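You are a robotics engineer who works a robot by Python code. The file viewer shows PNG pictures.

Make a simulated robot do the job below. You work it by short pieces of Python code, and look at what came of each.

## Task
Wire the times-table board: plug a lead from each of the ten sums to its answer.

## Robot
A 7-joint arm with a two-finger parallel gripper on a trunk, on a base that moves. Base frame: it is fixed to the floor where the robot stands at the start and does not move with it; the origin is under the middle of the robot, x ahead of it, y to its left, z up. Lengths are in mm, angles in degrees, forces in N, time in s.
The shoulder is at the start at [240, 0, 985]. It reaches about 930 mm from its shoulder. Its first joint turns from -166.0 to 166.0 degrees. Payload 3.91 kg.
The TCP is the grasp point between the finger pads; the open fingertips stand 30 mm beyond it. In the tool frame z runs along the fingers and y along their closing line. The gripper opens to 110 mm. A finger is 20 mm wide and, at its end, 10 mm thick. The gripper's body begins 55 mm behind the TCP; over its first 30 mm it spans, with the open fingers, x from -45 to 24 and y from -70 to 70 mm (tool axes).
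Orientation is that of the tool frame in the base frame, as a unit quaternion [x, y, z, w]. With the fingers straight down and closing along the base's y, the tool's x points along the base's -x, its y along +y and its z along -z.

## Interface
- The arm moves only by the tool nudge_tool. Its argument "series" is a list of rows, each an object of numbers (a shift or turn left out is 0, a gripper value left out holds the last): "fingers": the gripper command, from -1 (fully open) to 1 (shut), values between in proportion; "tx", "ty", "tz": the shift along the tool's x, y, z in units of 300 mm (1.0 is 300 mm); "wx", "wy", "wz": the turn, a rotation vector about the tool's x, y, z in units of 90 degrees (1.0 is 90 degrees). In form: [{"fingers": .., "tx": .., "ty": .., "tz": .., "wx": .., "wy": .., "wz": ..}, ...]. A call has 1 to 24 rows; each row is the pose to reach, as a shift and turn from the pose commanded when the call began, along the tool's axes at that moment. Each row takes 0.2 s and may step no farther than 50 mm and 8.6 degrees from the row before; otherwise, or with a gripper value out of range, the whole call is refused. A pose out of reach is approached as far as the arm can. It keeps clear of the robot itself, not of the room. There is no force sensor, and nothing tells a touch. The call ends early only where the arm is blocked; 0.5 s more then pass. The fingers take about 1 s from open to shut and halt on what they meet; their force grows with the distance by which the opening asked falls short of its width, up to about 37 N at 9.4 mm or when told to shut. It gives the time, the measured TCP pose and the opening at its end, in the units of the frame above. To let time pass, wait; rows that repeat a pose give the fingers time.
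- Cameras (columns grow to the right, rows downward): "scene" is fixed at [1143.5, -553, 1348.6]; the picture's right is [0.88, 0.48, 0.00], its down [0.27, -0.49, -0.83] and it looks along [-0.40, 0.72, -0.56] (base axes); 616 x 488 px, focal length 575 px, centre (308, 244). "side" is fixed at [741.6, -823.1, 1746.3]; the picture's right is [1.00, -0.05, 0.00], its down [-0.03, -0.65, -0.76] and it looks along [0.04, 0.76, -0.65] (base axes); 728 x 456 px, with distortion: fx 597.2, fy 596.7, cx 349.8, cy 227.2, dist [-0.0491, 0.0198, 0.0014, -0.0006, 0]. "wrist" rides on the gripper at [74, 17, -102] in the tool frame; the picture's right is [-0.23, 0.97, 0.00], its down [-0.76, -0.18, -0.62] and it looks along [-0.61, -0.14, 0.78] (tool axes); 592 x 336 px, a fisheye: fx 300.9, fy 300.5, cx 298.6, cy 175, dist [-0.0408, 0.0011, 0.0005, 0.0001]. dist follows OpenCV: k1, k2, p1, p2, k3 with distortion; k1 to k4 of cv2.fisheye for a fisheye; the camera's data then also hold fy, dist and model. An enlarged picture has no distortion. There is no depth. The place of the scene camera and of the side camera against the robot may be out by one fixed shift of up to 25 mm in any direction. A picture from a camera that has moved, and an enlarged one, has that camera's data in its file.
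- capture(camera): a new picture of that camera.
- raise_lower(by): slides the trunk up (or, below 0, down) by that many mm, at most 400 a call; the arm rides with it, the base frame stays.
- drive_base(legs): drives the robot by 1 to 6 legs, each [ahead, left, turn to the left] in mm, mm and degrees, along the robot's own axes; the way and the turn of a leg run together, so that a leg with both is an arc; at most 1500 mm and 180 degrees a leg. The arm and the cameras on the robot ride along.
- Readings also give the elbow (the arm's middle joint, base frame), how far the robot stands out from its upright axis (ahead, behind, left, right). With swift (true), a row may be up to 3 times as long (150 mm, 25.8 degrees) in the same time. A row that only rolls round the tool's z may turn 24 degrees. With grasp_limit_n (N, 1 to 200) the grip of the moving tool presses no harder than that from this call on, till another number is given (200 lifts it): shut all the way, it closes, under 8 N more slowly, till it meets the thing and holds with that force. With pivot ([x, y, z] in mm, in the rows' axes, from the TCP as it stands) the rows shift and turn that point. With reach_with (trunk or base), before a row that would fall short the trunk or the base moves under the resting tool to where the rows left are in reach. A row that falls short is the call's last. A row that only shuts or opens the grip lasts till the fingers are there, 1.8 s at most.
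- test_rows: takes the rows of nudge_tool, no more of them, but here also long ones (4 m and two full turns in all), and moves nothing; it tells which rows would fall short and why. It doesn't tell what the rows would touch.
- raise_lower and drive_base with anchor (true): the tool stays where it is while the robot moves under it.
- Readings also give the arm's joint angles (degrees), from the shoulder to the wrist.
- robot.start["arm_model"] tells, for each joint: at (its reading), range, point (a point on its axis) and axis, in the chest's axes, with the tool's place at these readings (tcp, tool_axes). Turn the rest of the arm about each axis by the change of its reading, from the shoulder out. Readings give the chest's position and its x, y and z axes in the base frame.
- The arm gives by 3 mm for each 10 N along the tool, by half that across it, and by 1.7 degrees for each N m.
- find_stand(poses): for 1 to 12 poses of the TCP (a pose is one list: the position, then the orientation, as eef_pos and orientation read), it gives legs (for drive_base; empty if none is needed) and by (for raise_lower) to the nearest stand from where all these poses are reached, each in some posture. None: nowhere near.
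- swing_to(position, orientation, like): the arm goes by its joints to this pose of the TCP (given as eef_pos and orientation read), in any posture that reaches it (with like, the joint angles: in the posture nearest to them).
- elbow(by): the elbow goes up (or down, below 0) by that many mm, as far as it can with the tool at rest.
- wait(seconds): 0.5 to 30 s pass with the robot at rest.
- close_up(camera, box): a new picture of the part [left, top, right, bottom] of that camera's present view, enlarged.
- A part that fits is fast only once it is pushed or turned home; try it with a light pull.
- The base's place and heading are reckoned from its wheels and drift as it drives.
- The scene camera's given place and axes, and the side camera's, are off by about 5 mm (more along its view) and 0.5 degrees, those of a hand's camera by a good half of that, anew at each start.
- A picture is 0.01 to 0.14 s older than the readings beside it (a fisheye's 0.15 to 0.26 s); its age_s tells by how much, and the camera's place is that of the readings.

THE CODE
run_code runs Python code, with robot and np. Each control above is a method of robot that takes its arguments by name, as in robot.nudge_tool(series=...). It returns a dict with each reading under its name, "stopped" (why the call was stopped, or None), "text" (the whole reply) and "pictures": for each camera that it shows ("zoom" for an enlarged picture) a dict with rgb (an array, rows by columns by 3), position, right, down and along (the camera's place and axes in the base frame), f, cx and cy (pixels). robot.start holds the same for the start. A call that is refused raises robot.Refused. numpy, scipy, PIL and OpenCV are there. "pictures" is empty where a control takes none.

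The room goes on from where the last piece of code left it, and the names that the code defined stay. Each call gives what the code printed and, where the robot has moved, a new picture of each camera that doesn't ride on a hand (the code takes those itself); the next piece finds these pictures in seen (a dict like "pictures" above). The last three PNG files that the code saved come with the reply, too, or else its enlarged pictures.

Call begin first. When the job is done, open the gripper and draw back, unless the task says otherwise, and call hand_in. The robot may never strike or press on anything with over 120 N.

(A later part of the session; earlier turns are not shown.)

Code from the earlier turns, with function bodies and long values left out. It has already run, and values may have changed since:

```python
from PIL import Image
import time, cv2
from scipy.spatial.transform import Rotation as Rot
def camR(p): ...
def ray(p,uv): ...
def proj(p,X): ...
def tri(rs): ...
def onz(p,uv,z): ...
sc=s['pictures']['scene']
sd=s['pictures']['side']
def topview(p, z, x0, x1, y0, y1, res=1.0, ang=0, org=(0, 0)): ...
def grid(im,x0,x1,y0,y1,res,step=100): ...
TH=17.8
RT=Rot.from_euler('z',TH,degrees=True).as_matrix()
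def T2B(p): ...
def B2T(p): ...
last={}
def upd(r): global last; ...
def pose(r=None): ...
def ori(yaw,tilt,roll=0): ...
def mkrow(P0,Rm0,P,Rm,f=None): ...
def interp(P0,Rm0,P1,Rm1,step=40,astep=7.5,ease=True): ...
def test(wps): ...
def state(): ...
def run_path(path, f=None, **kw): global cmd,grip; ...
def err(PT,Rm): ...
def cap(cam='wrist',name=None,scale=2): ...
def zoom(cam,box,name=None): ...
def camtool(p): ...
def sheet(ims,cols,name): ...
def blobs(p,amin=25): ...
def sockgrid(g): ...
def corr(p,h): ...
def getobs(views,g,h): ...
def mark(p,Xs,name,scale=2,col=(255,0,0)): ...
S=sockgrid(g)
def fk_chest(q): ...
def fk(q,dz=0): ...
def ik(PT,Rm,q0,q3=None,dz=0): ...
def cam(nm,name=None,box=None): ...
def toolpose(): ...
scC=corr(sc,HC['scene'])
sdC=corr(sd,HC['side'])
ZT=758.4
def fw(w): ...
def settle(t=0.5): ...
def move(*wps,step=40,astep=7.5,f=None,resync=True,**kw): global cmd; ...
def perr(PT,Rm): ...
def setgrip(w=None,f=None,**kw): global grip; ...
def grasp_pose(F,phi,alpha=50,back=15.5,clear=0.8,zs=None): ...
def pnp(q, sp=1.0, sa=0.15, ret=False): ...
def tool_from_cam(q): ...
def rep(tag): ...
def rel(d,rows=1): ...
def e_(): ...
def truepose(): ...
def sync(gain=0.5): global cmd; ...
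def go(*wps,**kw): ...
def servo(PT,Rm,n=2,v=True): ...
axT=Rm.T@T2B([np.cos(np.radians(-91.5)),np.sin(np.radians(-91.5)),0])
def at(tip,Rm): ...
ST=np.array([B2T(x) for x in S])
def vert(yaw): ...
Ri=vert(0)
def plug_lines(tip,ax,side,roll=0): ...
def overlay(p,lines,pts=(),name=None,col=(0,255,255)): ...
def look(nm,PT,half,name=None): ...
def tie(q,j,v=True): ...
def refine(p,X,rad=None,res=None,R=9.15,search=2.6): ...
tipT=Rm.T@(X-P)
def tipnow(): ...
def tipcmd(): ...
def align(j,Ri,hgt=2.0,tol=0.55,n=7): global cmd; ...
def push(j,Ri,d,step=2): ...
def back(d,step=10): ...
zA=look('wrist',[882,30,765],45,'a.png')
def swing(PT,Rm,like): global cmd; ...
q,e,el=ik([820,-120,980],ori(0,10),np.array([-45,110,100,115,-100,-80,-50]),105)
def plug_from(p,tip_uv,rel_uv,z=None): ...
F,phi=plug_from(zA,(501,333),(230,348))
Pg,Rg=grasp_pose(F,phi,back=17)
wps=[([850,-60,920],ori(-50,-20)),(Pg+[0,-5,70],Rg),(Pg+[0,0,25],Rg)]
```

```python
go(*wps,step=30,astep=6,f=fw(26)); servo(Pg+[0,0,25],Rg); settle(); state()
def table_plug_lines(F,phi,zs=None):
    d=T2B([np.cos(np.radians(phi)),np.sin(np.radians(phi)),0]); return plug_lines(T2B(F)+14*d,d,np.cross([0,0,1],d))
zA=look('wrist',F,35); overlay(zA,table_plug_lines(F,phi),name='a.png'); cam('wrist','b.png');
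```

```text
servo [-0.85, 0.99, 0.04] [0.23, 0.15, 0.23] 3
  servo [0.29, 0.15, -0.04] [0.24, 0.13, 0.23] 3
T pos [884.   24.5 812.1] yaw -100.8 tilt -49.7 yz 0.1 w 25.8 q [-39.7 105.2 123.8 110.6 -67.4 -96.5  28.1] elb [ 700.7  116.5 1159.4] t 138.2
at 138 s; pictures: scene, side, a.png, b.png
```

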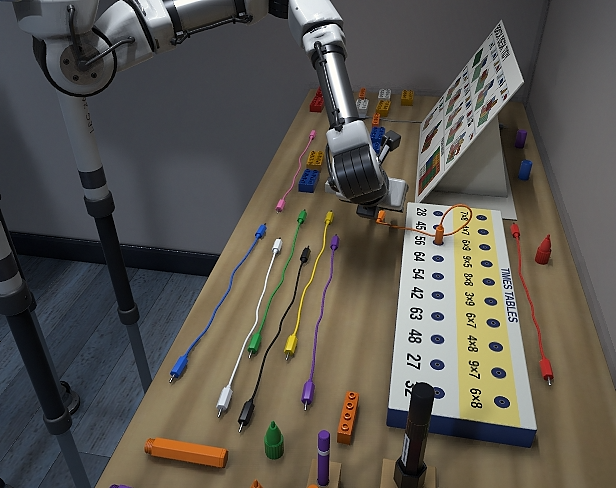

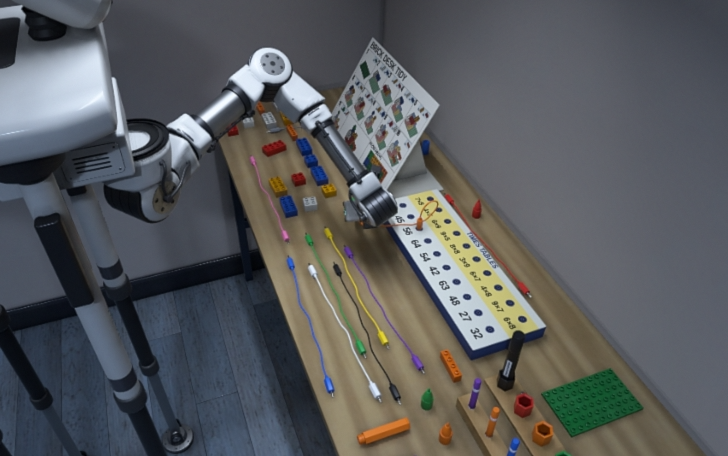

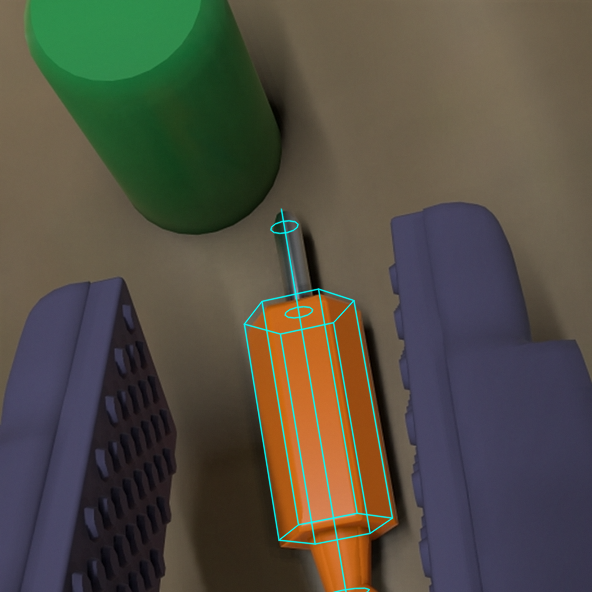

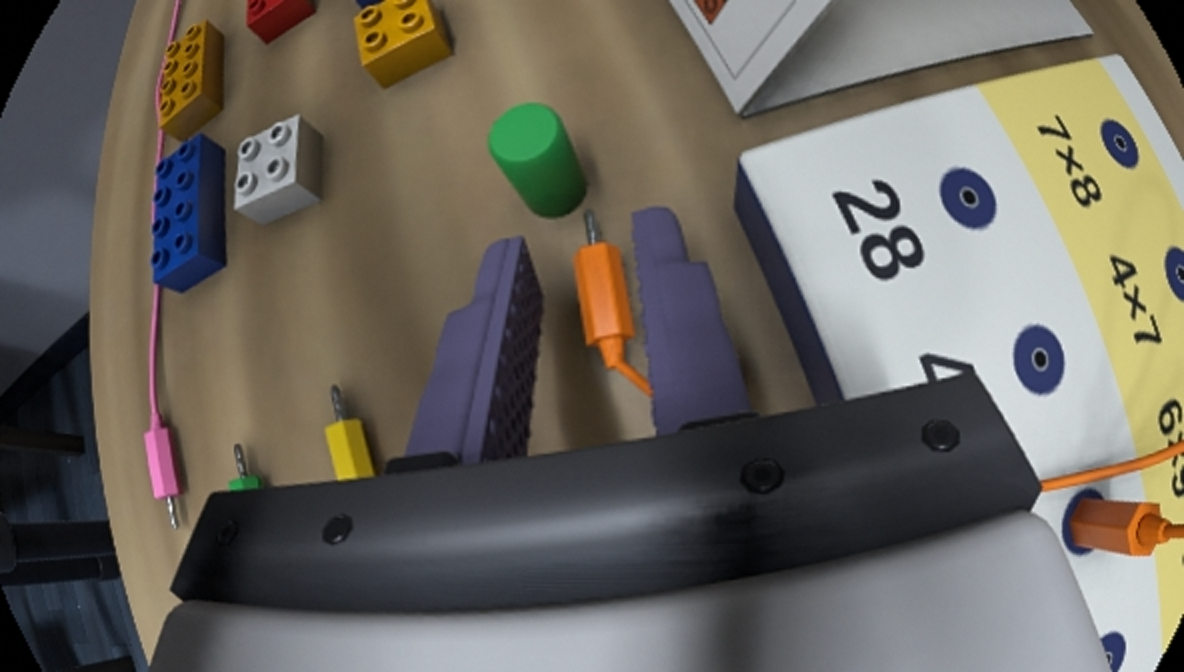

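```python
for nm,a,b in [('card bottom near',(416.5,202),(378.5,202)),('card top near',(523.5,82),(439,105)),('card top far',(501,20),(372.5,37.5)),('card bottom far',(420,124),(326,122.5)),('marker top',(423,390),(518,334)),('green cap top',(381.5,191),(354,200)),('red tip top',(548,235),(479,199)),('purple mk top',(324,433),(477,380)),('green tip',(273,422),(428,388)),('board FL',(407.5,202.5),(377,204)),('board FR',(388,408),(472,350)),('board BR',(536.5,429),(545.5,327))]:
    X,e=tri([ray(scC,a),ray(sdC,b)]); print(nm,B2T(X),e)
def pick(F,phi,Pg,Rg,zs=None):
    global tipT,axT
    go((Pg+[0,0,5],Rg),step=8); go((Pg,Rg),step=2.5); settle()
    w=setgrip(f=1); P,Rm,k=truepose()
    d=np.array([np.cos(np.radians(phi)),np.sin(np.radians(phi)),0])
    tipT=Rm.T@(T2B(F+14*d+[0,0,0.6])-P); axT=Rm.T@T2B(d)
    print('  picked w',w,'pose err',B2T(P)-Pg,k,'tipT',tipT,'ax',axT.round(3).tolist())
    tipT[1]=0.5; axT[1]=0.004; axT/=np.linalg.norm(axT)
    return w
F=F+[0.3,-0.6,0]
pick(F,phi,Pg,Rg)
zA=look('wrist',F,30,'a.png')
go(at(F+[0,0,12],Rg),at(F+[-5,-15,50],Rg),step=12); state()
```

```text
card bottom near [951.1  78.6 781.2] [3.54, 3.54]
card top near [1102.6   87.3 1022.8] [0.15, 0.15]
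card top far [1104.2  503.5 1025.4] [0.01, 0.01]
card bottom far [954.4 505.3 770.6] [3.12, 3.12]
marker top [ 960.8 -505.3  912.6] [0.26, 0.26]
green cap top [884.7  84.1 798.6] [0.42, 0.42]
red tip top [1168.5  -42.3  813.4] [0.82, 0.82]
purple mk top [ 870.  -534.7  864.4] [0.32, 0.32]
green tip [ 805.4 -487.3  809. ] [0.33, 0.33]
board FL [935.2  53.8 794.8] [1.24, 1.24]
board FR [ 931.6 -429.2  790.1] [0.06, 0.06]
board BR [1100.1 -431.9  791.1] [1.27, 1.27]
  picked w 13.1 pose err [ 0.1 -0.3  0. ] 3 tipT [14.   0.4 51. ] ax [0.646, -0.004, 0.764]
T pos [876.5  -4.2 836.1] yaw -100.8 tilt -49.6 yz 0.0 w 13.1 q [-38.2 106.6 120.6 112.8 -70.9 -99.8  26.6] elb [ 704.8  108.6 1166.8] t 143.2
at 143 s; pictures: scene, side, a.png
```

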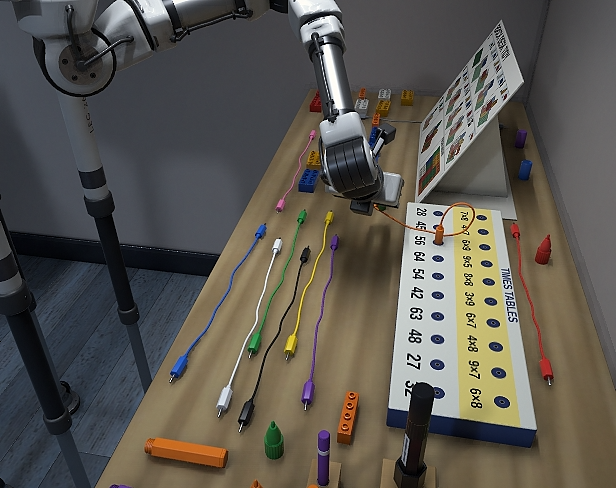

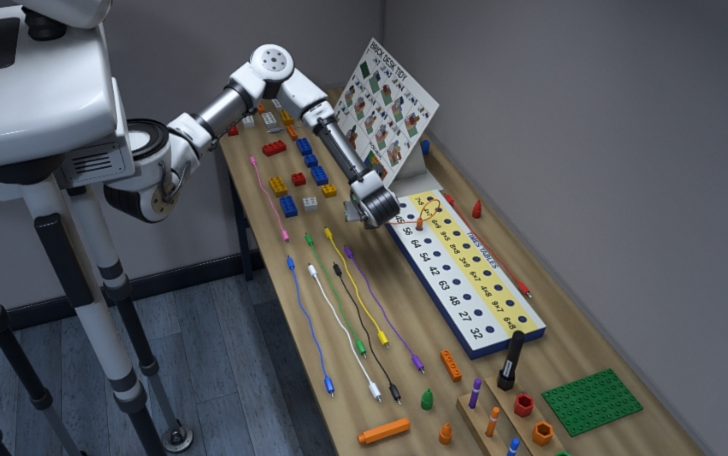

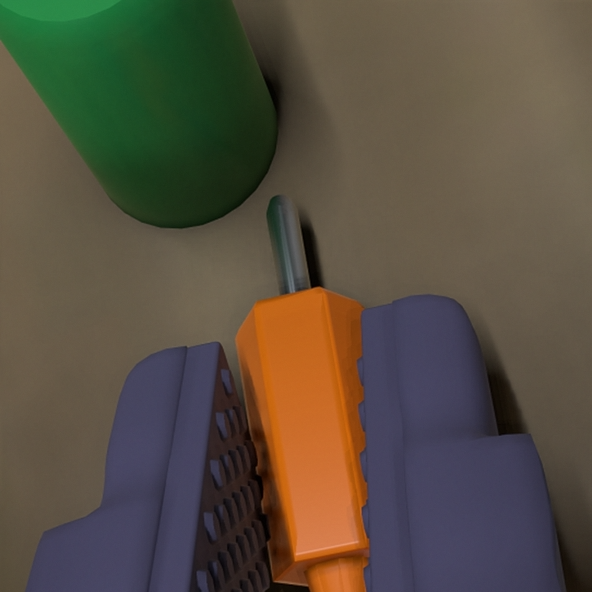

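```python
def boxpts(x0,x1,y0,y1,z0,z1,st=8):
    a=[np.linspace(p,q,max(2,int(np.ceil((q-p)/st))+1)) for p,q in ((x0,x1),(y0,y1),(z0,z1))]
    G=np.stack(np.meshgrid(*a,indexing='ij'),-1).reshape(-1,3)
    m=np.isclose(G,[x0,y0,z0]).any(1)|np.isclose(G,[x1,y1,z1]).any(1); return G[m]
def cylpts(r,z0,z1): return np.array([[r*np.cos(a),r*np.sin(a),z] for a in np.radians(np.arange(0,360,15)) for z in np.arange(z0,z1+1,10)])
def hand(w):
    return {'fing':np.vstack([boxpts(-10,8,w/2,w/2+10,4,31,4),boxpts(-10,8,-w/2-10,-w/2,4,31,4),boxpts(-11,10,w/2,w/2+15,-55,4),boxpts(-11,10,-w/2-15,-w/2,-55,4)]),
     'body':boxpts(-24,24,-60,60,-100,-55),'box':boxpts(-45,-24,-25,25,-108,-55),'wrist':np.vstack([cylpts(40,-165,-100),cylpts(55,-250,-165)]),'cam':np.vstack([boxpts(68,98,3,35,-128,-96),boxpts(40,70,5,25,-135,-115)])}
def sdbox(X,lo,hi):
    c=(np.array(lo)+hi)/2;e=(np.array(hi)-lo)/2;q=abs(X-c)-e
    return np.linalg.norm(np.maximum(q,0),axis=1)+np.minimum(q.max(1),0)
def sdcyl(X,u,v,r,top):
    a=np.hypot(X[:,0]-u,X[:,1]-v)-r;b=X[:,2]-top
    return np.hypot(np.maximum(a,0),np.maximum(b,0))+np.minimum(np.maximum(a,b),0)
def sdcard(X):
    e=np.array([1103-943,1024-760.]);L=np.linalg.norm(e);e/=L
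    a=(X[:,0]-943)*e[0]+(X[:,2]-760)*e[1]; n=(X[:,0]-943)*e[1]-(X[:,2]-760)*e[0]
    return np.minimum(sdbox(np.stack([a,X[:,1],n],1),[0,82,-2],[L+3,508,4]),sdbox(X,[1000,130,700],[1125,460,900]))
OBS={'card':sdcard,'board':lambda X:sdbox(X,[932,-432,700],[1102,56,795.5]),'table':lambda X:sdbox(X,[605,-1000,700],[1215,760,ZT]),'wall':lambda X:np.minimum(1215-X[:,0],720-X[:,1]),
 'marker':lambda X:sdcyl(X,961,-505,14,915),'purplemk':lambda X:sdcyl(X,870,-535,8,867),'rack':lambda X:sdbox(X,[850,-900,700],[990,-485,800]),'gcap':lambda X:sdcyl(X,885,84,11,800),'redtip':lambda X:sdcyl(X,1168,-42,12,815),'gtip':lambda X:sdcyl(X,805,-487,12,810),
 'obrick':lambda X:sdbox(X,[875,-458,700],[895,-388,782]),'bricks':lambda X:sdbox(X,[700,100,700],[850,480,783])}
plugged={2:'orange'}
def clearance(wps,w=14,thr=12,skip=()):
    path=[];P,Rm=cmd
    for P1,R1 in wps:
        P1=T2B(P1); path+=interp(P,Rm,P1,R1,15,5);P,Rm=P1,R1
    H=hand(w); res={}
    ob=dict(OBS)
    for j in plugged: ob['plug%d'%j]=(lambda X,j=j:sdcyl(X,ST[j,0],ST[j,1],7,ST[j,2]+36))
    for i,(P,Rm) in enumerate(path):
        for hn,pts in H.items():
            X=(pts@Rm.T+P)@RT
            for on,f_ in ob.items():
                if on in skip: continue
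                d=f_(X).min()
                if d<thr and d<res.get((hn,on),(1e9,))[0]: res[(hn,on)]=(round(float(d),1),round(i/len(path),2))
    print('  clearance',res)
    print('  reach:',test([(T2B(a),b) for a,b in wps])['text'])
Ri=vert(20)
wps=[at([870,20,850],ori(-80,-20)),at([890,0,860],ori(-35,15)),at([940,5,850],vert(10)),at([1010,20,840],Ri),at(ST[10]+[0,0,12],Ri)]
clearance(wps+[at(ST[10]+[0,0,-14],Ri)],thr=20)
```

```text
clearance {('fing', 'board'): (5.5, 0.98), ('body', 'card'): (16.7, 0.98)}
  reach: every row is in reach
at 143 s; pictures: scene, side
```

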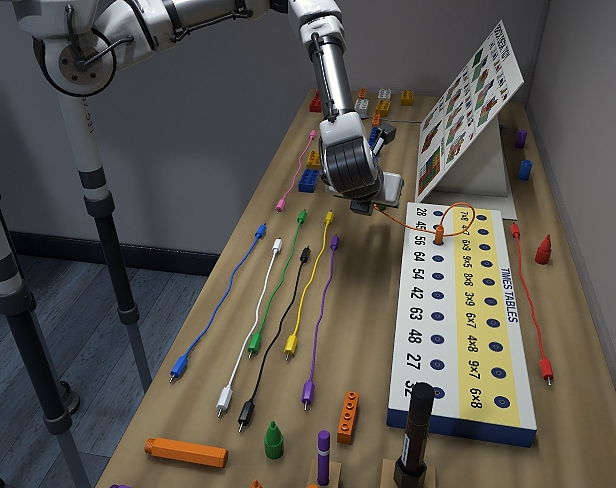

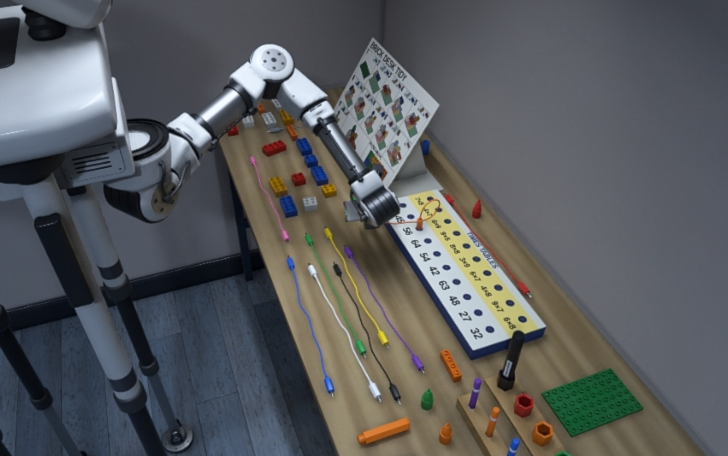

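```python
go(*wps[:4],step=25,astep=5); settle(); state()
zs=look('scene',[1000,-20,870],150,'a.png'); zs=look('side',[1000,-20,870],170,'b.png')
```

```text
T pos [990.5  11.5 887.3] yaw 19.8 tilt 40.0 yz -0.2 w 13.1 q [-62.6  89.3  94.6 112.4 -48.8 -73.9 -77.1] elb [ 608.8  223.6 1070.8] t 151.4
at 151 s; pictures: scene, side, a.png, b.png
```

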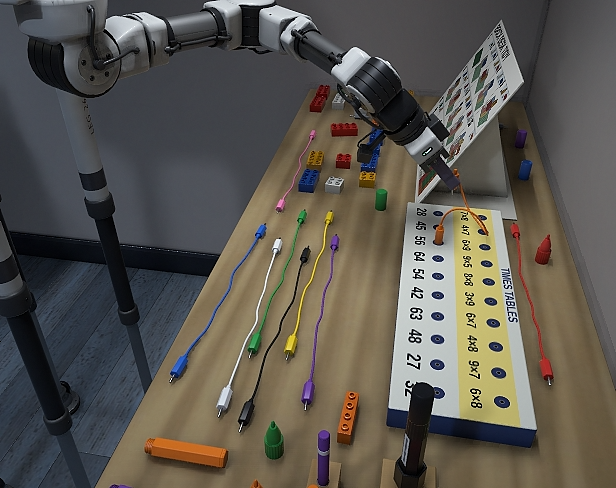

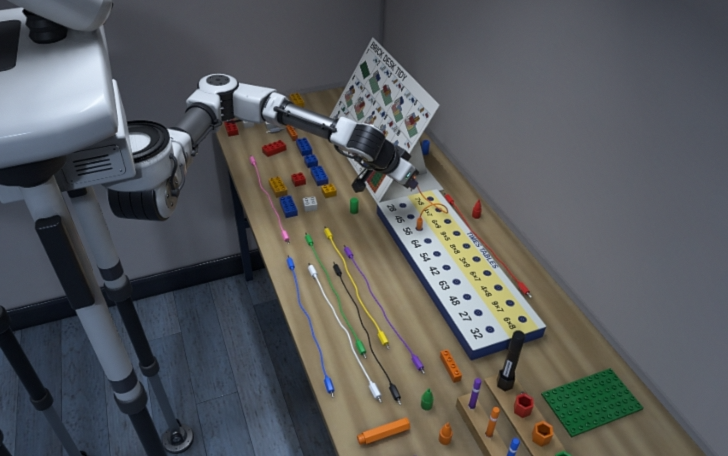

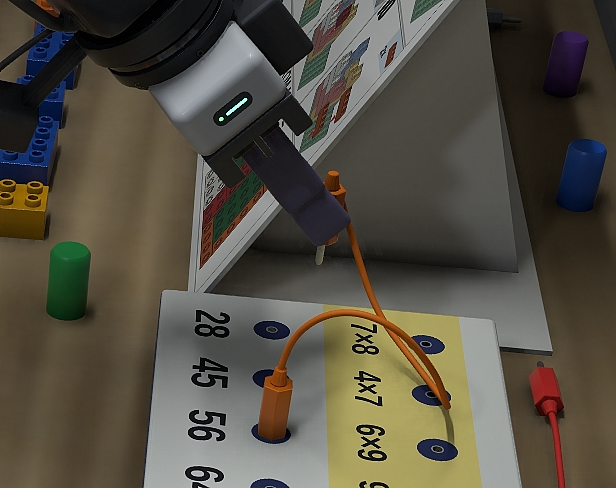

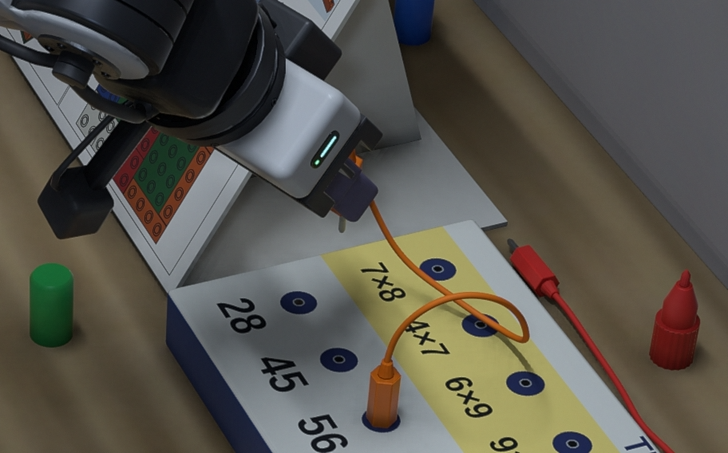

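```python
wps=[at([990,-20,940],vert(20)),at([985,-10,1030],vert(25))]
clearance(wps,thr=20); go(*wps,step=25); settle(); state()
zs=look('scene',[1000,-20,920],190,'a.png')
wps=[at([1000,35,930],vert(40)),at([1015,50,860],vert(50))]
clearance(wps,thr=20)
```

```text
clearance {}
  reach: every row is in reach
T pos [ 965.4  -20.6 1080.3] yaw 24.5 tilt 40.0 yz -0.3 w 13.1 q [-59.4 103.4  74.6 111.9 -69.  -90.4 -77.4] elb [ 617.4  199.9 1170.2] t 154.3
  clearance {}
  reach: every row is in reach
at 154 s; pictures: scene, side, a.png
```

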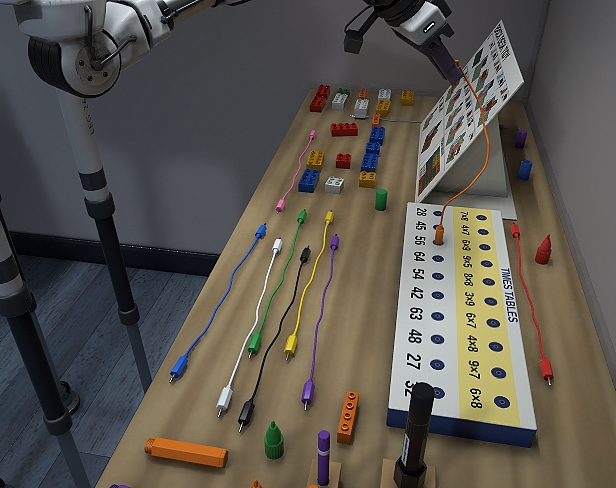

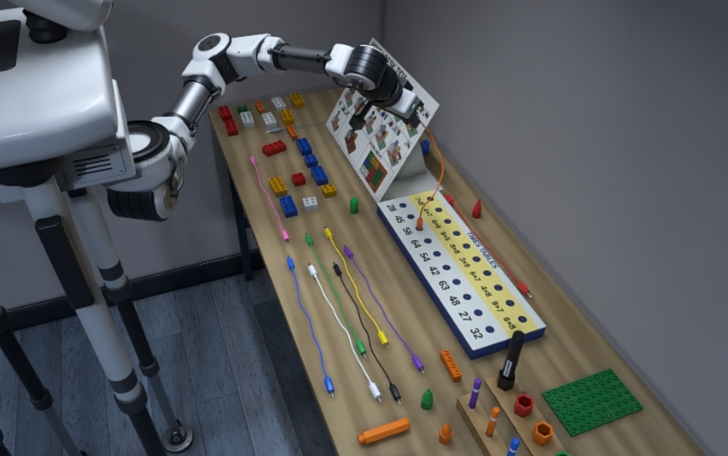

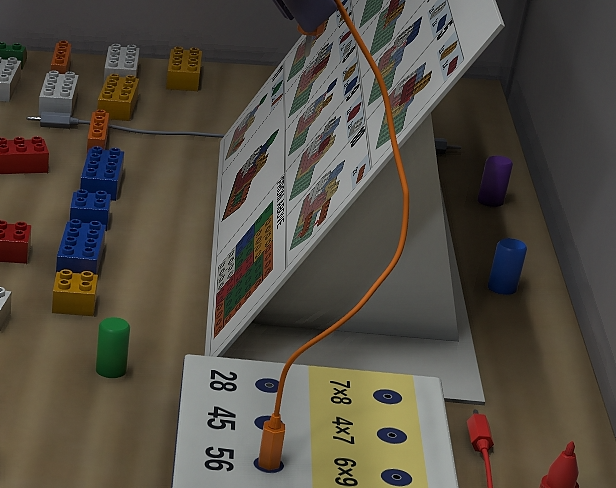

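```python
wps=[at([930,90,1000],vert(25)),at([920,155,950],vert(30))]
clearance(wps,thr=25); go(*wps,step=20); settle(); state()
zs=look('scene',[980,20,920],190,'a.png')
wps=[at([950,90,910],vert(40)),at([1005,45,860],vert(45))]
clearance(wps,thr=20); 
zs=look('side',[980,20,900],220,'b.png')
```

```text
clearance {}
  reach: every row is in reach
T pos [902.8 142.5 998. ] yaw 29.8 tilt 40.2 yz -0.2 w 13.1 q [-83.6  92.8  79.7 120.9 -60.6 -81.7 -68.5] elb [ 485.6  273.2 1100.1] t 157.3
  clearance {}
  reach: every row is in reach
at 157 s; pictures: scene, side, a.png, b.png
```

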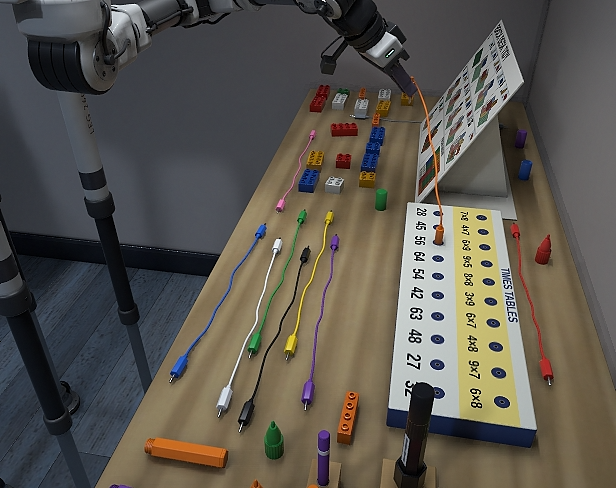

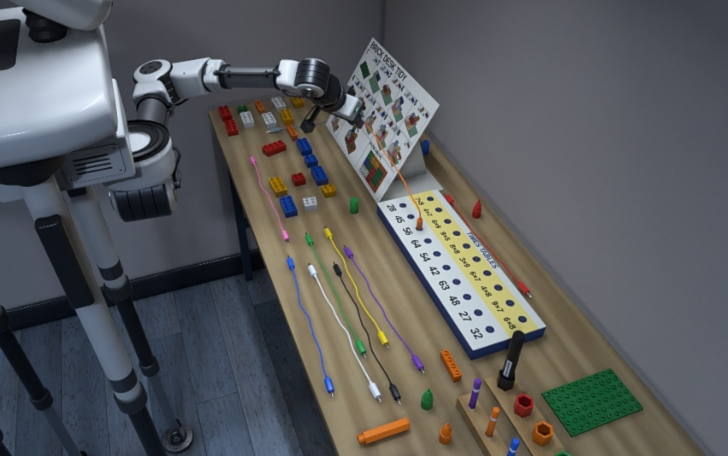

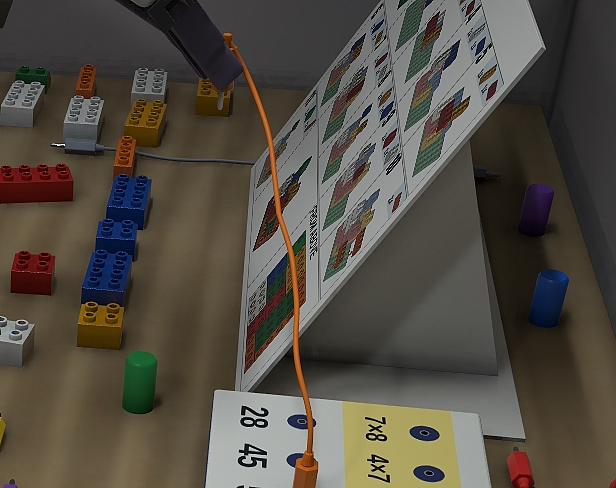

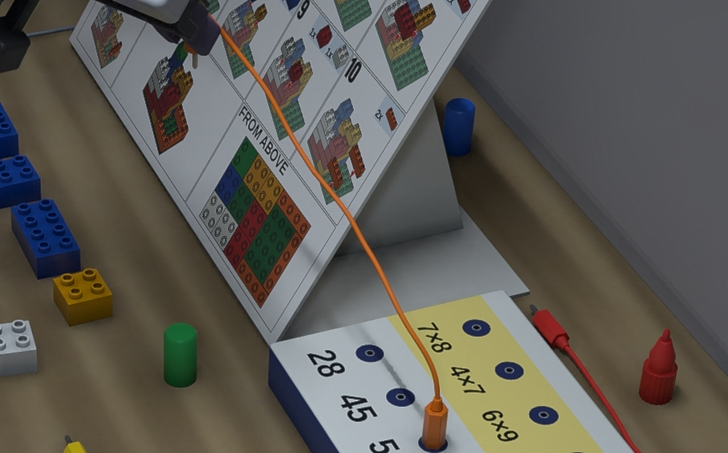

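```python
Ri=vert(25)
wps=[at([950,90,910],vert(40)),at([1005,42,860],vert(45)),at([1050,30,835],vert(30)),at(ST[10]+[0,0,12],Ri)]
clearance(wps,thr=20)
go(*wps,step=20); settle(); state()
zs=look('scene',[1030,0,840],130,'a.png');zs=look('side',[1030,0,840],150,'b.png');cam('wrist','c.png');
```

```text
clearance {}
  reach: every row is in reach
T pos [1047.5   12.6  856.4] yaw 24.6 tilt 40.3 yz -0.3 w 13.1 q [-54.3  84.7  95.8  98.6 -44.6 -73.  -77.6] elb [ 649.9  187.9 1046.9] t 161.2
at 161 s; pictures: scene, side, a.png, b.png, c.png
```

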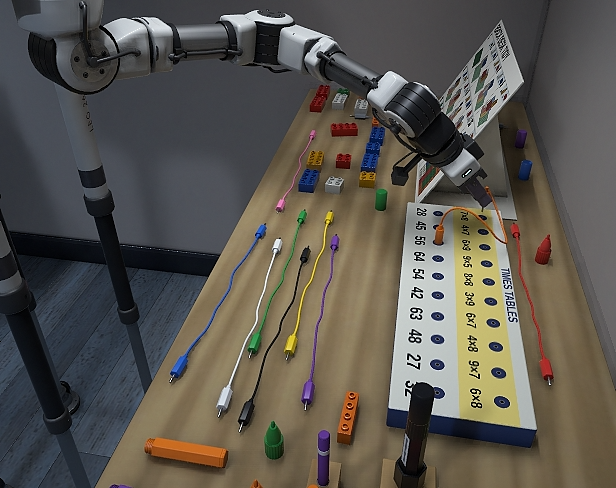

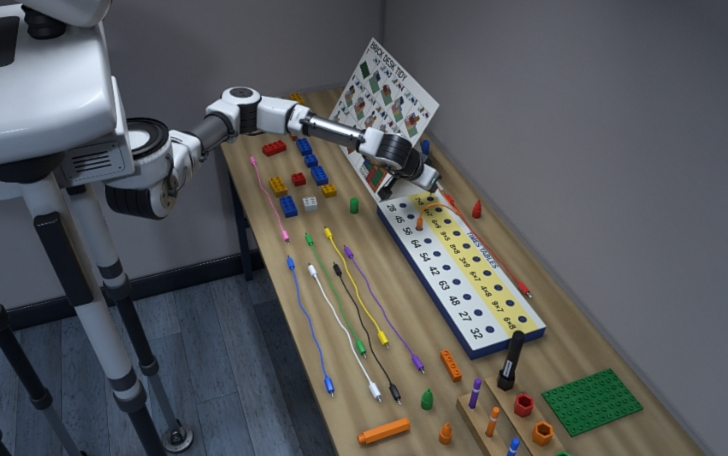

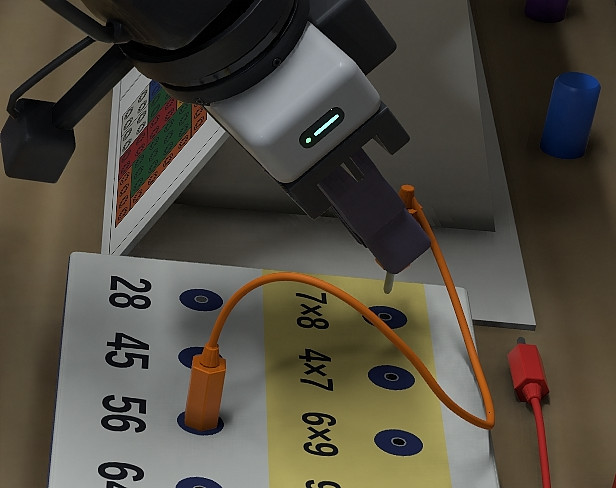

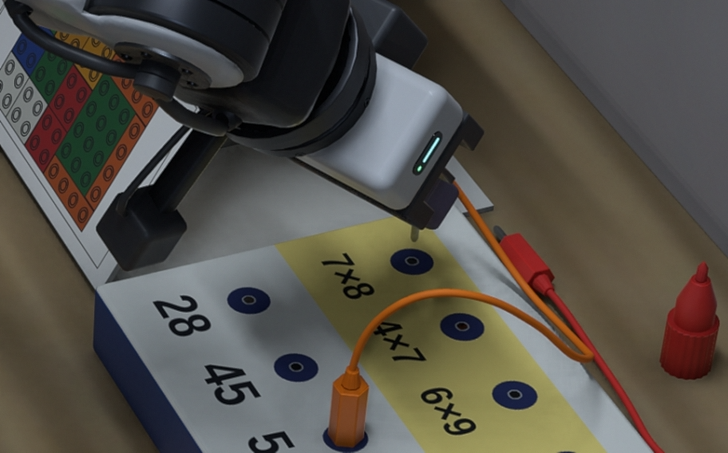

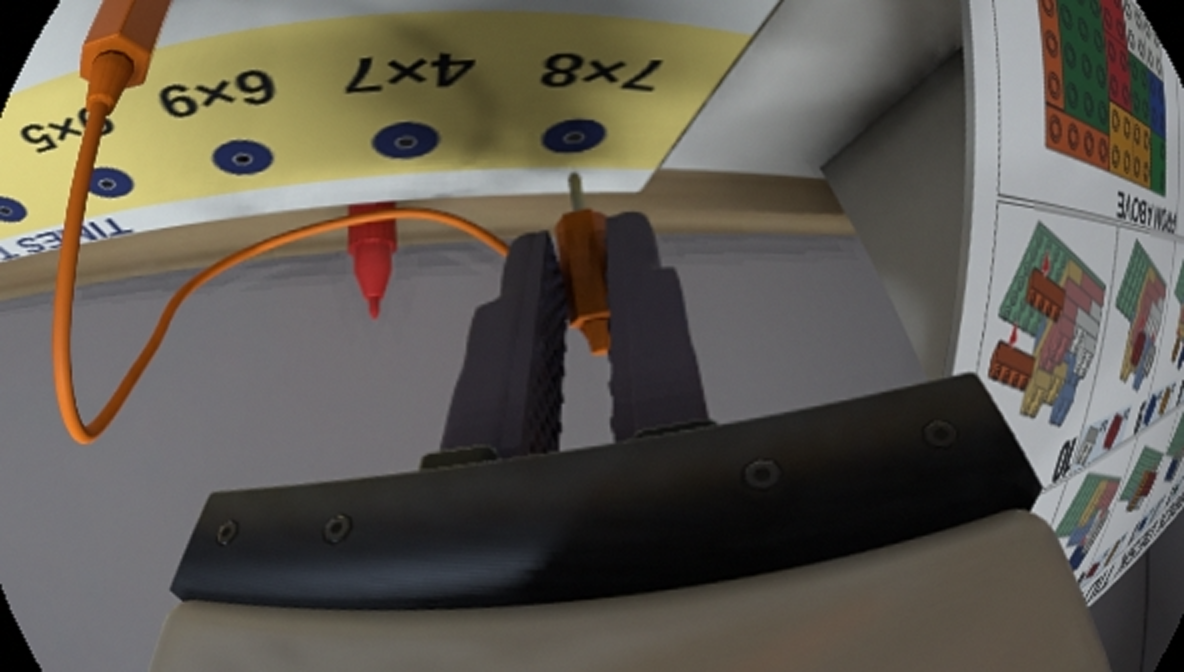

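```python
def inspect(j,Ri,hgt=12,cams=('wrist','scene'),name='a.png'):
    global ZZ,PP
    PP=truepose(); P,Rm,k=PP; X=P+Rm@tipT; c=B2T(X-Rm@axT*10); ZZ={}; ims=[]
    for nm in cams:
        q=tie(look(nm,c,{'wrist':30,'scene':42,'side':62}[nm]),j); ZZ[nm]=q
        im=q['rgb'].copy(); ax=Rm@axT
        uv=proj(q,X)[0]; print('  ',nm,'pred tip',uv.round(1).tolist(),'px/mm %.1f'%(q['f']/np.linalg.norm(X-q['position'])))
        L=plug_lines(X,ax,Rm[:,1]); im=overlay(q,[L[1],L[2]],[X]); ims.append(im)
    print('  pred tip rel',(B2T(X)-ST[j]).round(2).tolist(),k)
    for im,n in zip(ims,('a.png','b.png','c.png')): Image.fromarray(im).save(n)
def settip(**uv):
    global tipT
    P,Rm,k=PP; X,e=tri([ray(ZZ[nm],p) for nm,p in uv.items()]); new=Rm.T@(X-P)
    print('  tipT',tipT,'->',new,e); tipT=new
servo(*at(ST[10]+[0,0,12],Ri),n=1); settle(); inspect(10,Ri)
```

```text
servo [-0.46, -1.24, 0.63] [-0.24, -0.3, -0.6] 4
  tie [1.0, 1.1] 9.18
   wrist pred tip [291.6, 236.9] px/mm 8.6
  tie [0.6, -0.4] 9.18
   scene pred tip [301.5, 314.8] px/mm 7.2
  pred tip rel [-0.28, -0.64, 11.66] 4
at 163 s; pictures: scene, side, a.png, b.png
```

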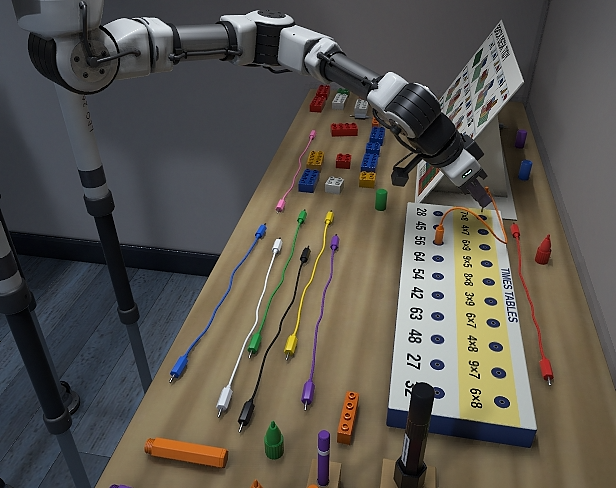

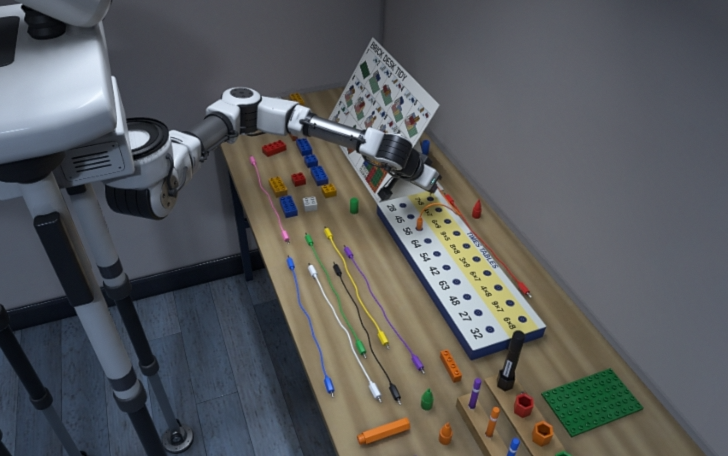

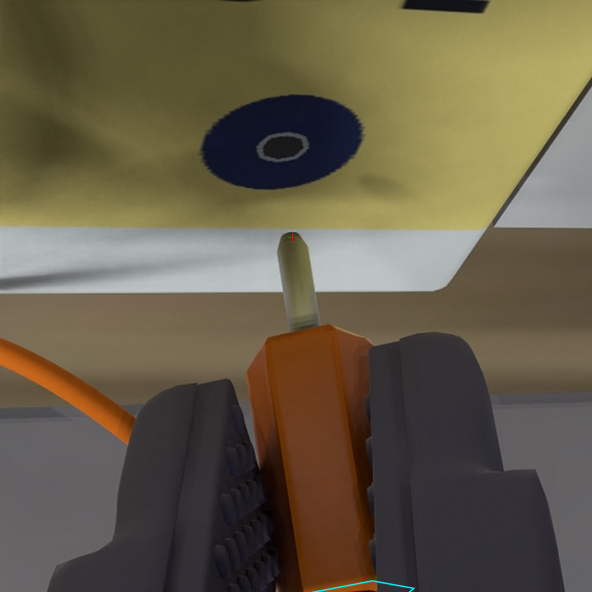

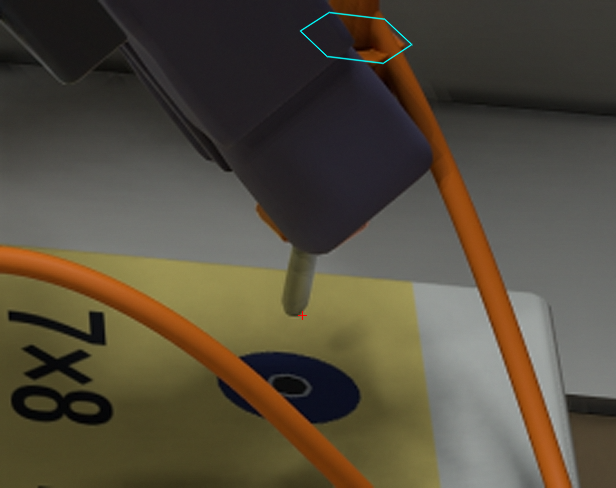

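```python
settip(wrist=(291,234),scene=(294,313))
def insert(j,Ri,name):
    if not align(j,Ri): print('not aligned'); return False
    e=push(j,Ri,3)
    if e[2]>-1.2: print('not entering'); go(at(ST[j]+[0,0,3],Ri)); return False
    e=push(j,Ri,7)
    if e[2]>-4.5: print('stuck high'); go(at(ST[j]+[0,0,3],Ri)); return False
    prev=e[2]
    for d in (12,16,18.5,20,21.5):
        e=push(j,Ri,d)
        if e[2]+d>7.5: break
        if d>=20 and e[2]<-13.4 and prev-e[2]<0.25: break
        prev=e[2]
    home=e[2]
    push(j,Ri,15); e=push(j,Ri,-home-1.8); print('  pull moved %.2f'%(e[2]-home))
    go(at(ST[j]+[0,0,home],Ri)); settle()
    plugged[j]=name
    return home<-13.2 and e[2]-home<0.4
ok=insert(10,Ri,'orange'); print(ok)
zw=look('wrist',ST[10]+[0,0,15],28,'a.png'); zs=look('scene',ST[10]+[0,0,15],40,'b.png')
```

```text
tipT [14.   0.5 51. ] -> [14.7  0.7 50. ] [0.05, 0.05]
  align [0.29, -0.46, -0.45] 4
  push 3 tip [0.18, 0.24, -3.28] lag -0.3 4 w 13.1
  push 7 tip [0.3, 0.26, -4.78] lag 2.2 4 w 13.1
  push 12 tip [0.24, 0.24, -8.84] lag 3.2 4 w 13.1
  push 16 tip [0.24, 0.25, -12.11] lag 3.9 4 w 13.1
  push 18.5 tip [0.29, 0.18, -14.03] lag 4.5 4 w 13.1
  push 20 tip [0.18, 0.18, -13.98] lag 6.0 5 w 13.1
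  push 15 tip [0.3, 0.15, -14.03] lag 1.0 4 w 13.1
  push 12.177221871604 tip [0.08, 0.14, -13.93] lag -1.7 5 w 13.1
  pull moved 0.05
True
at 175 s; pictures: scene, side, a.png, b.png
```

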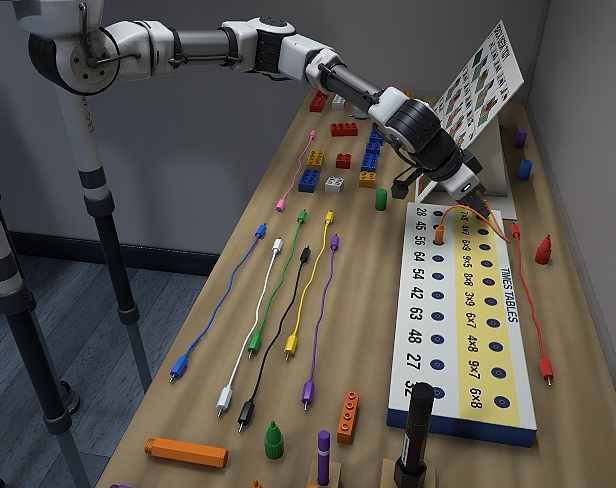

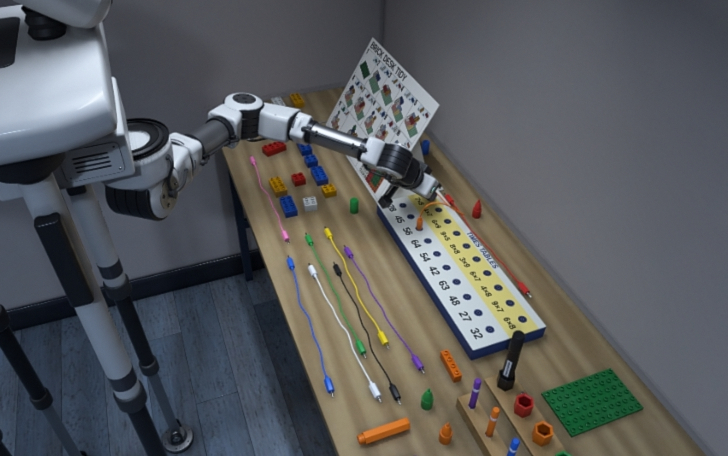

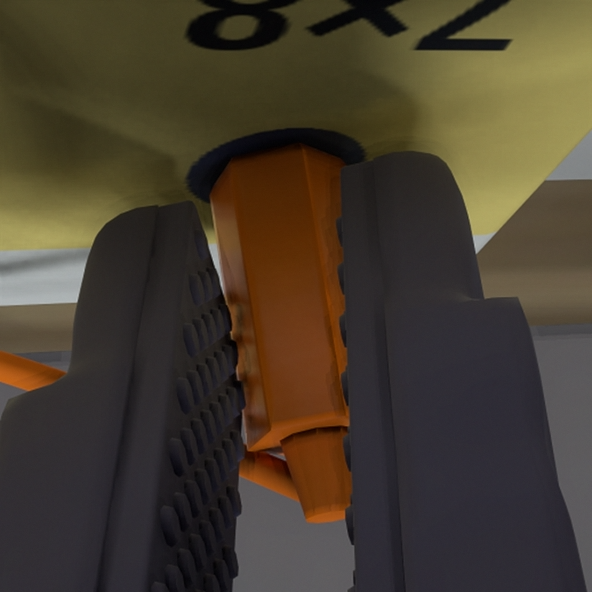

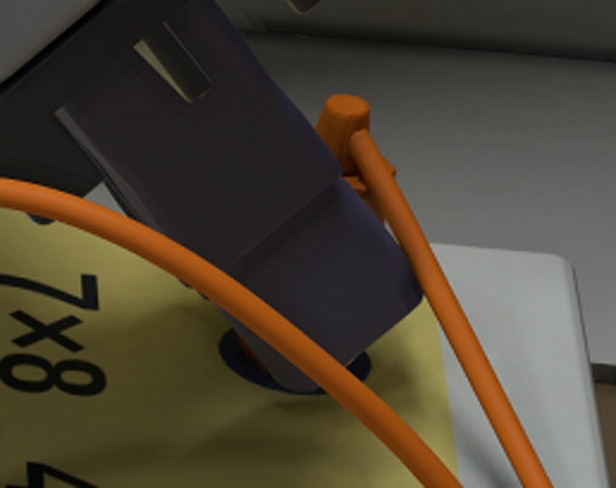

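```python
WR=np.eye(3); Wt=np.zeros(3)
def pose(r=None):
    r=r or last
    return WR@np.array(r['eef_pos'],float)+Wt, WR@Rot.from_quat(r['orientation']).as_matrix()
def _fix(p,nm):
    if nm=='wrist':
        p=dict(p); p['position']=WR@p['position']+Wt
        for a in ('right','down','along'): p[a]=WR@p[a]
    return p
def cap(cam='wrist',name=None,scale=2):
    p=_fix(robot.capture(camera=cam)['pictures'][cam],cam)
    if name: Image.fromarray(cv2.resize(p['rgb'],None,fx=scale,fy=scale,interpolation=cv2.INTER_CUBIC)).save(name)
    return p
def zoom(cam,box,name=None):
    p=_fix(robot.close_up(camera=cam,box=[int(round(b)) for b in box])['pictures']['zoom'],cam)
    if name: Image.fromarray(p['rgb']).save(name)
    return p
def reregister():
    global WR,Wt,cmd
    for it in range(2):
        q=cam('wrist'); ob=[]
        for b in blobs(q):
            X=onz(q,b[:2],795.3); d=np.linalg.norm(S-X,axis=1); j=d.argmin()
            if d[j]<20: ob.append(S[j]-X)
        sh=np.median(ob,0)*[1,1,0]; Wt=Wt+sh
    q=cam('wrist'); q2,n,oo=pnp(q,sp=4,sa=0.6)
    dR=camR(q2)@camR(q).T; yaw=Rot.from_matrix(dR).as_rotvec()[2]; dR=Rot.from_rotvec([0,0,yaw]).as_matrix()
    dt=q2['position']-dR@q['position']; WR=dR@WR; Wt=dR@Wt+dt
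    cmd=tool_from_cam(q2); print('  reregistered',len(n),'shift',B2T(WR@S[4]+Wt-S[4]),'yaw %.2f'%Rot.from_matrix(WR).as_rotvec(degrees=True)[2])
def drive(du,dv,turn=0):
    global cmd
    upd(robot.drive_base(legs=[[du,dv,turn]])); settle(); cmd=toolpose(); print(last['robot x, y, heading'],B2T(list(last['robot x, y, heading'][:2])+[0]))
setgrip(24); back(45)
go(([950,-20,930],ori(15,30)),([900,-100,960],ori(0,10)),([900,-150,960],ori(0,0)),step=25); settle(); state()
drive(45,-90); reregister(); state()
print(cap('scene')['position'],sc['position'])
zs=look('scene',[1060,-130,800],230,'a.png'); cam('wrist','b.png');
```

```text
T pos [ 905.1 -149.7  958.9] yaw 0.1 tilt 0.1 yz -0.1 w 24.0 q [-43.9  93.7  81.3 102.7 -95.6 -97.5 -59.9] elb [ 698.2  139.4 1111.2] t 180.4
[254.2, -95.7, 17.1] [ 212.8 -168.8    0. ]
  reregistered 6 shift [-0.3 -0.8 -1. ] yaw 0.02
T pos [ 945.4 -242.   957.4] yaw -0.2 tilt 0.2 yz -0.0 w 24.0 q [-44.   93.7  81.3 102.7 -95.6 -97.5 -59.9] elb [ 738.8   48.8 1114.3] t 182.5
[1143.6 -552.9 1348.6] [1143.5 -553.  1348.6]
at 183 s; pictures: scene, side, a.png, b.png
```

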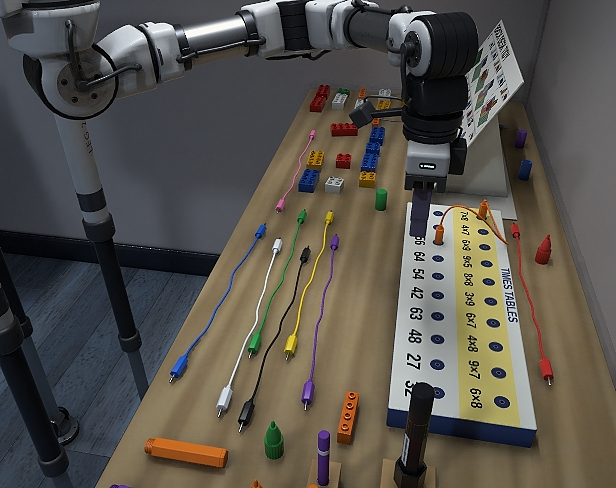

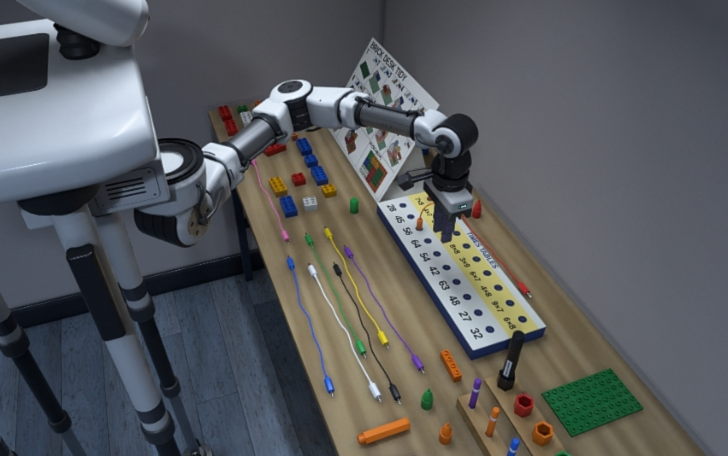

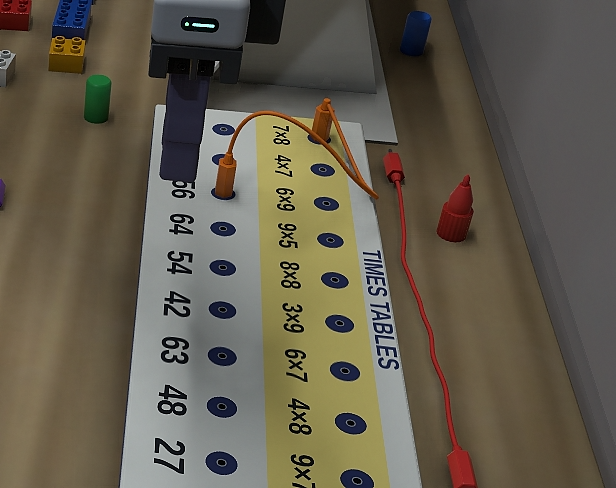

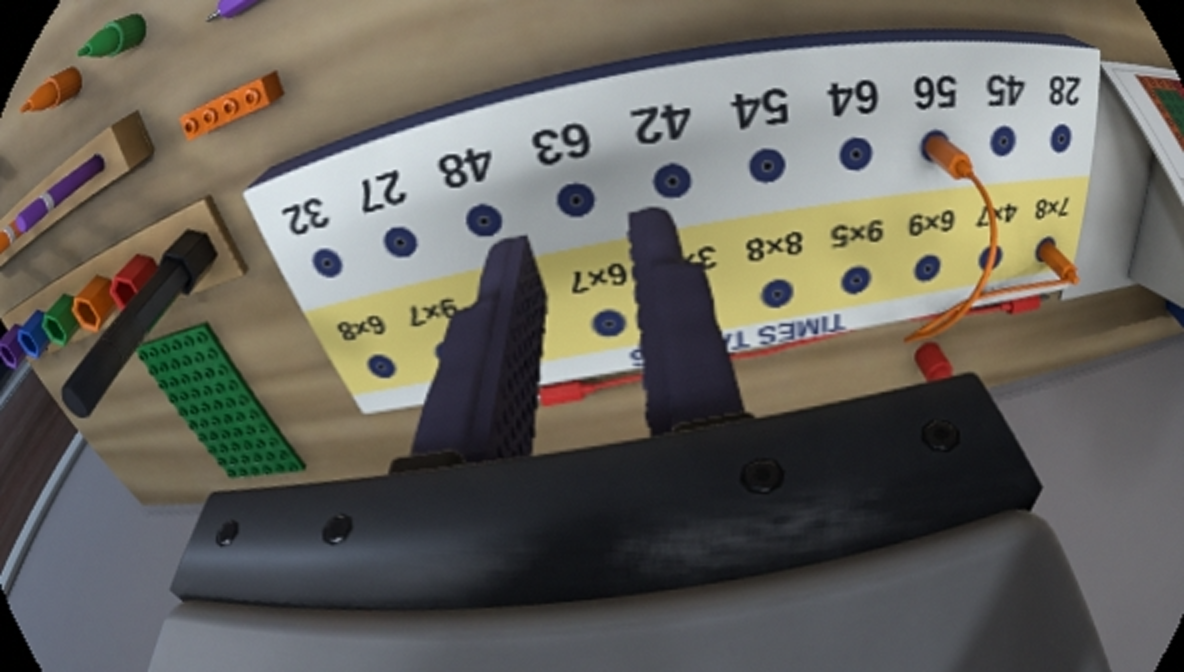

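```python
def _fix(p,nm):
    p=dict(p)
    if nm=='wrist':
        p['position']=WR@p['position']+Wt
        for a in ('right','down','along'): p[a]=WR@p[a]
    else:
        o={'scene':sc,'side':sd}[nm]
        assert abs(p['along']-o['along']).max()<0.02
        for a in ('position','right','down','along'): p[a]=o[a]
    return p
def nonwood(rgb):
    im=cv2.GaussianBlur(rgb.astype(np.float32),(0,0),1.0)+4
    a=np.log(im[...,0]/im[...,1]); b=np.log(im[...,2]/im[...,1])
    m=(a>0.03)&(a<0.3)&(b<-0.12)&(b>-0.55); a0,b0=np.median(a[m]),np.median(b[m])
    return np.clip((np.hypot((a-a0)*1.3,b-b0)-0.1)/0.1,0,1)
def fitplug(p,F,phi,rng_=4,zs=None):
    nw=nonwood(p['rgb']); H,W=nw.shape; k=p['f']/np.linalg.norm(T2B(F)-p['position']); bw=max(3,int(2.0*k))|1
    def sil(x):
        L=table_plug_lines([x[0],x[1],F[2]],x[2]); m=np.zeros((H,W),np.uint8)
        for pts in (L[0]+L[1],L[2]+[0.55*a+0.45*np.mean(L[1][:6],0) for a in L[1]]):
            cv2.fillConvexPoly(m,cv2.convexHull(np.round(proj(p,np.array(pts))*16).astype(np.int32)),255,cv2.LINE_AA,4)
        return m
    ker=np.ones((2*bw+1,2*bw+1),np.uint8)
    def cost(x):
        m=sil(x); o=cv2.dilate(m,ker).astype(np.float32)-m; m=m.astype(np.float32)
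        return -(m*nw).sum()/max(m.sum(),1)+(o*nw).sum()/max(o.sum(),1)*0.6
    x=np.array([F[0],F[1],phi]); c=cost(x)
    for st in (rng_,2,1,0.5,0.25):
        imp=True
        while imp:
            imp=False; d=np.array([np.cos(np.radians(x[2])),np.sin(np.radians(x[2])),0]); n=np.array([-d[1],d[0],0])
            for dx in (d,-d,n,-n,n*0.7+[0,0,2.9],-n*0.7-[0,0,2.9]):
                c2=cost(x+dx*st)
                if c2<c-1e-5: x=x+dx*st;c=c2;imp=True
    print('  fit F',x[:2].round(1),'phi %.1f score %.2f'%(x[2],-c)); return np.array([x[0],x[1],F[2]]),x[2]
def topT(p,u0,u1,v0,v1,z=764.5,res=0.6,name=None,step=50):
    im=grid(topview(p,z,u0,u1,v0,v1,res,TH),u0,u1,v0,v1,res,step)
    if name: Image.fromarray(im).save(name)
    return im
topT(scC|{'rgb':cap('scene')['rgb']},620,960,-520,120,name='a.png');
```

```text
at 183 s; pictures: a.png
```

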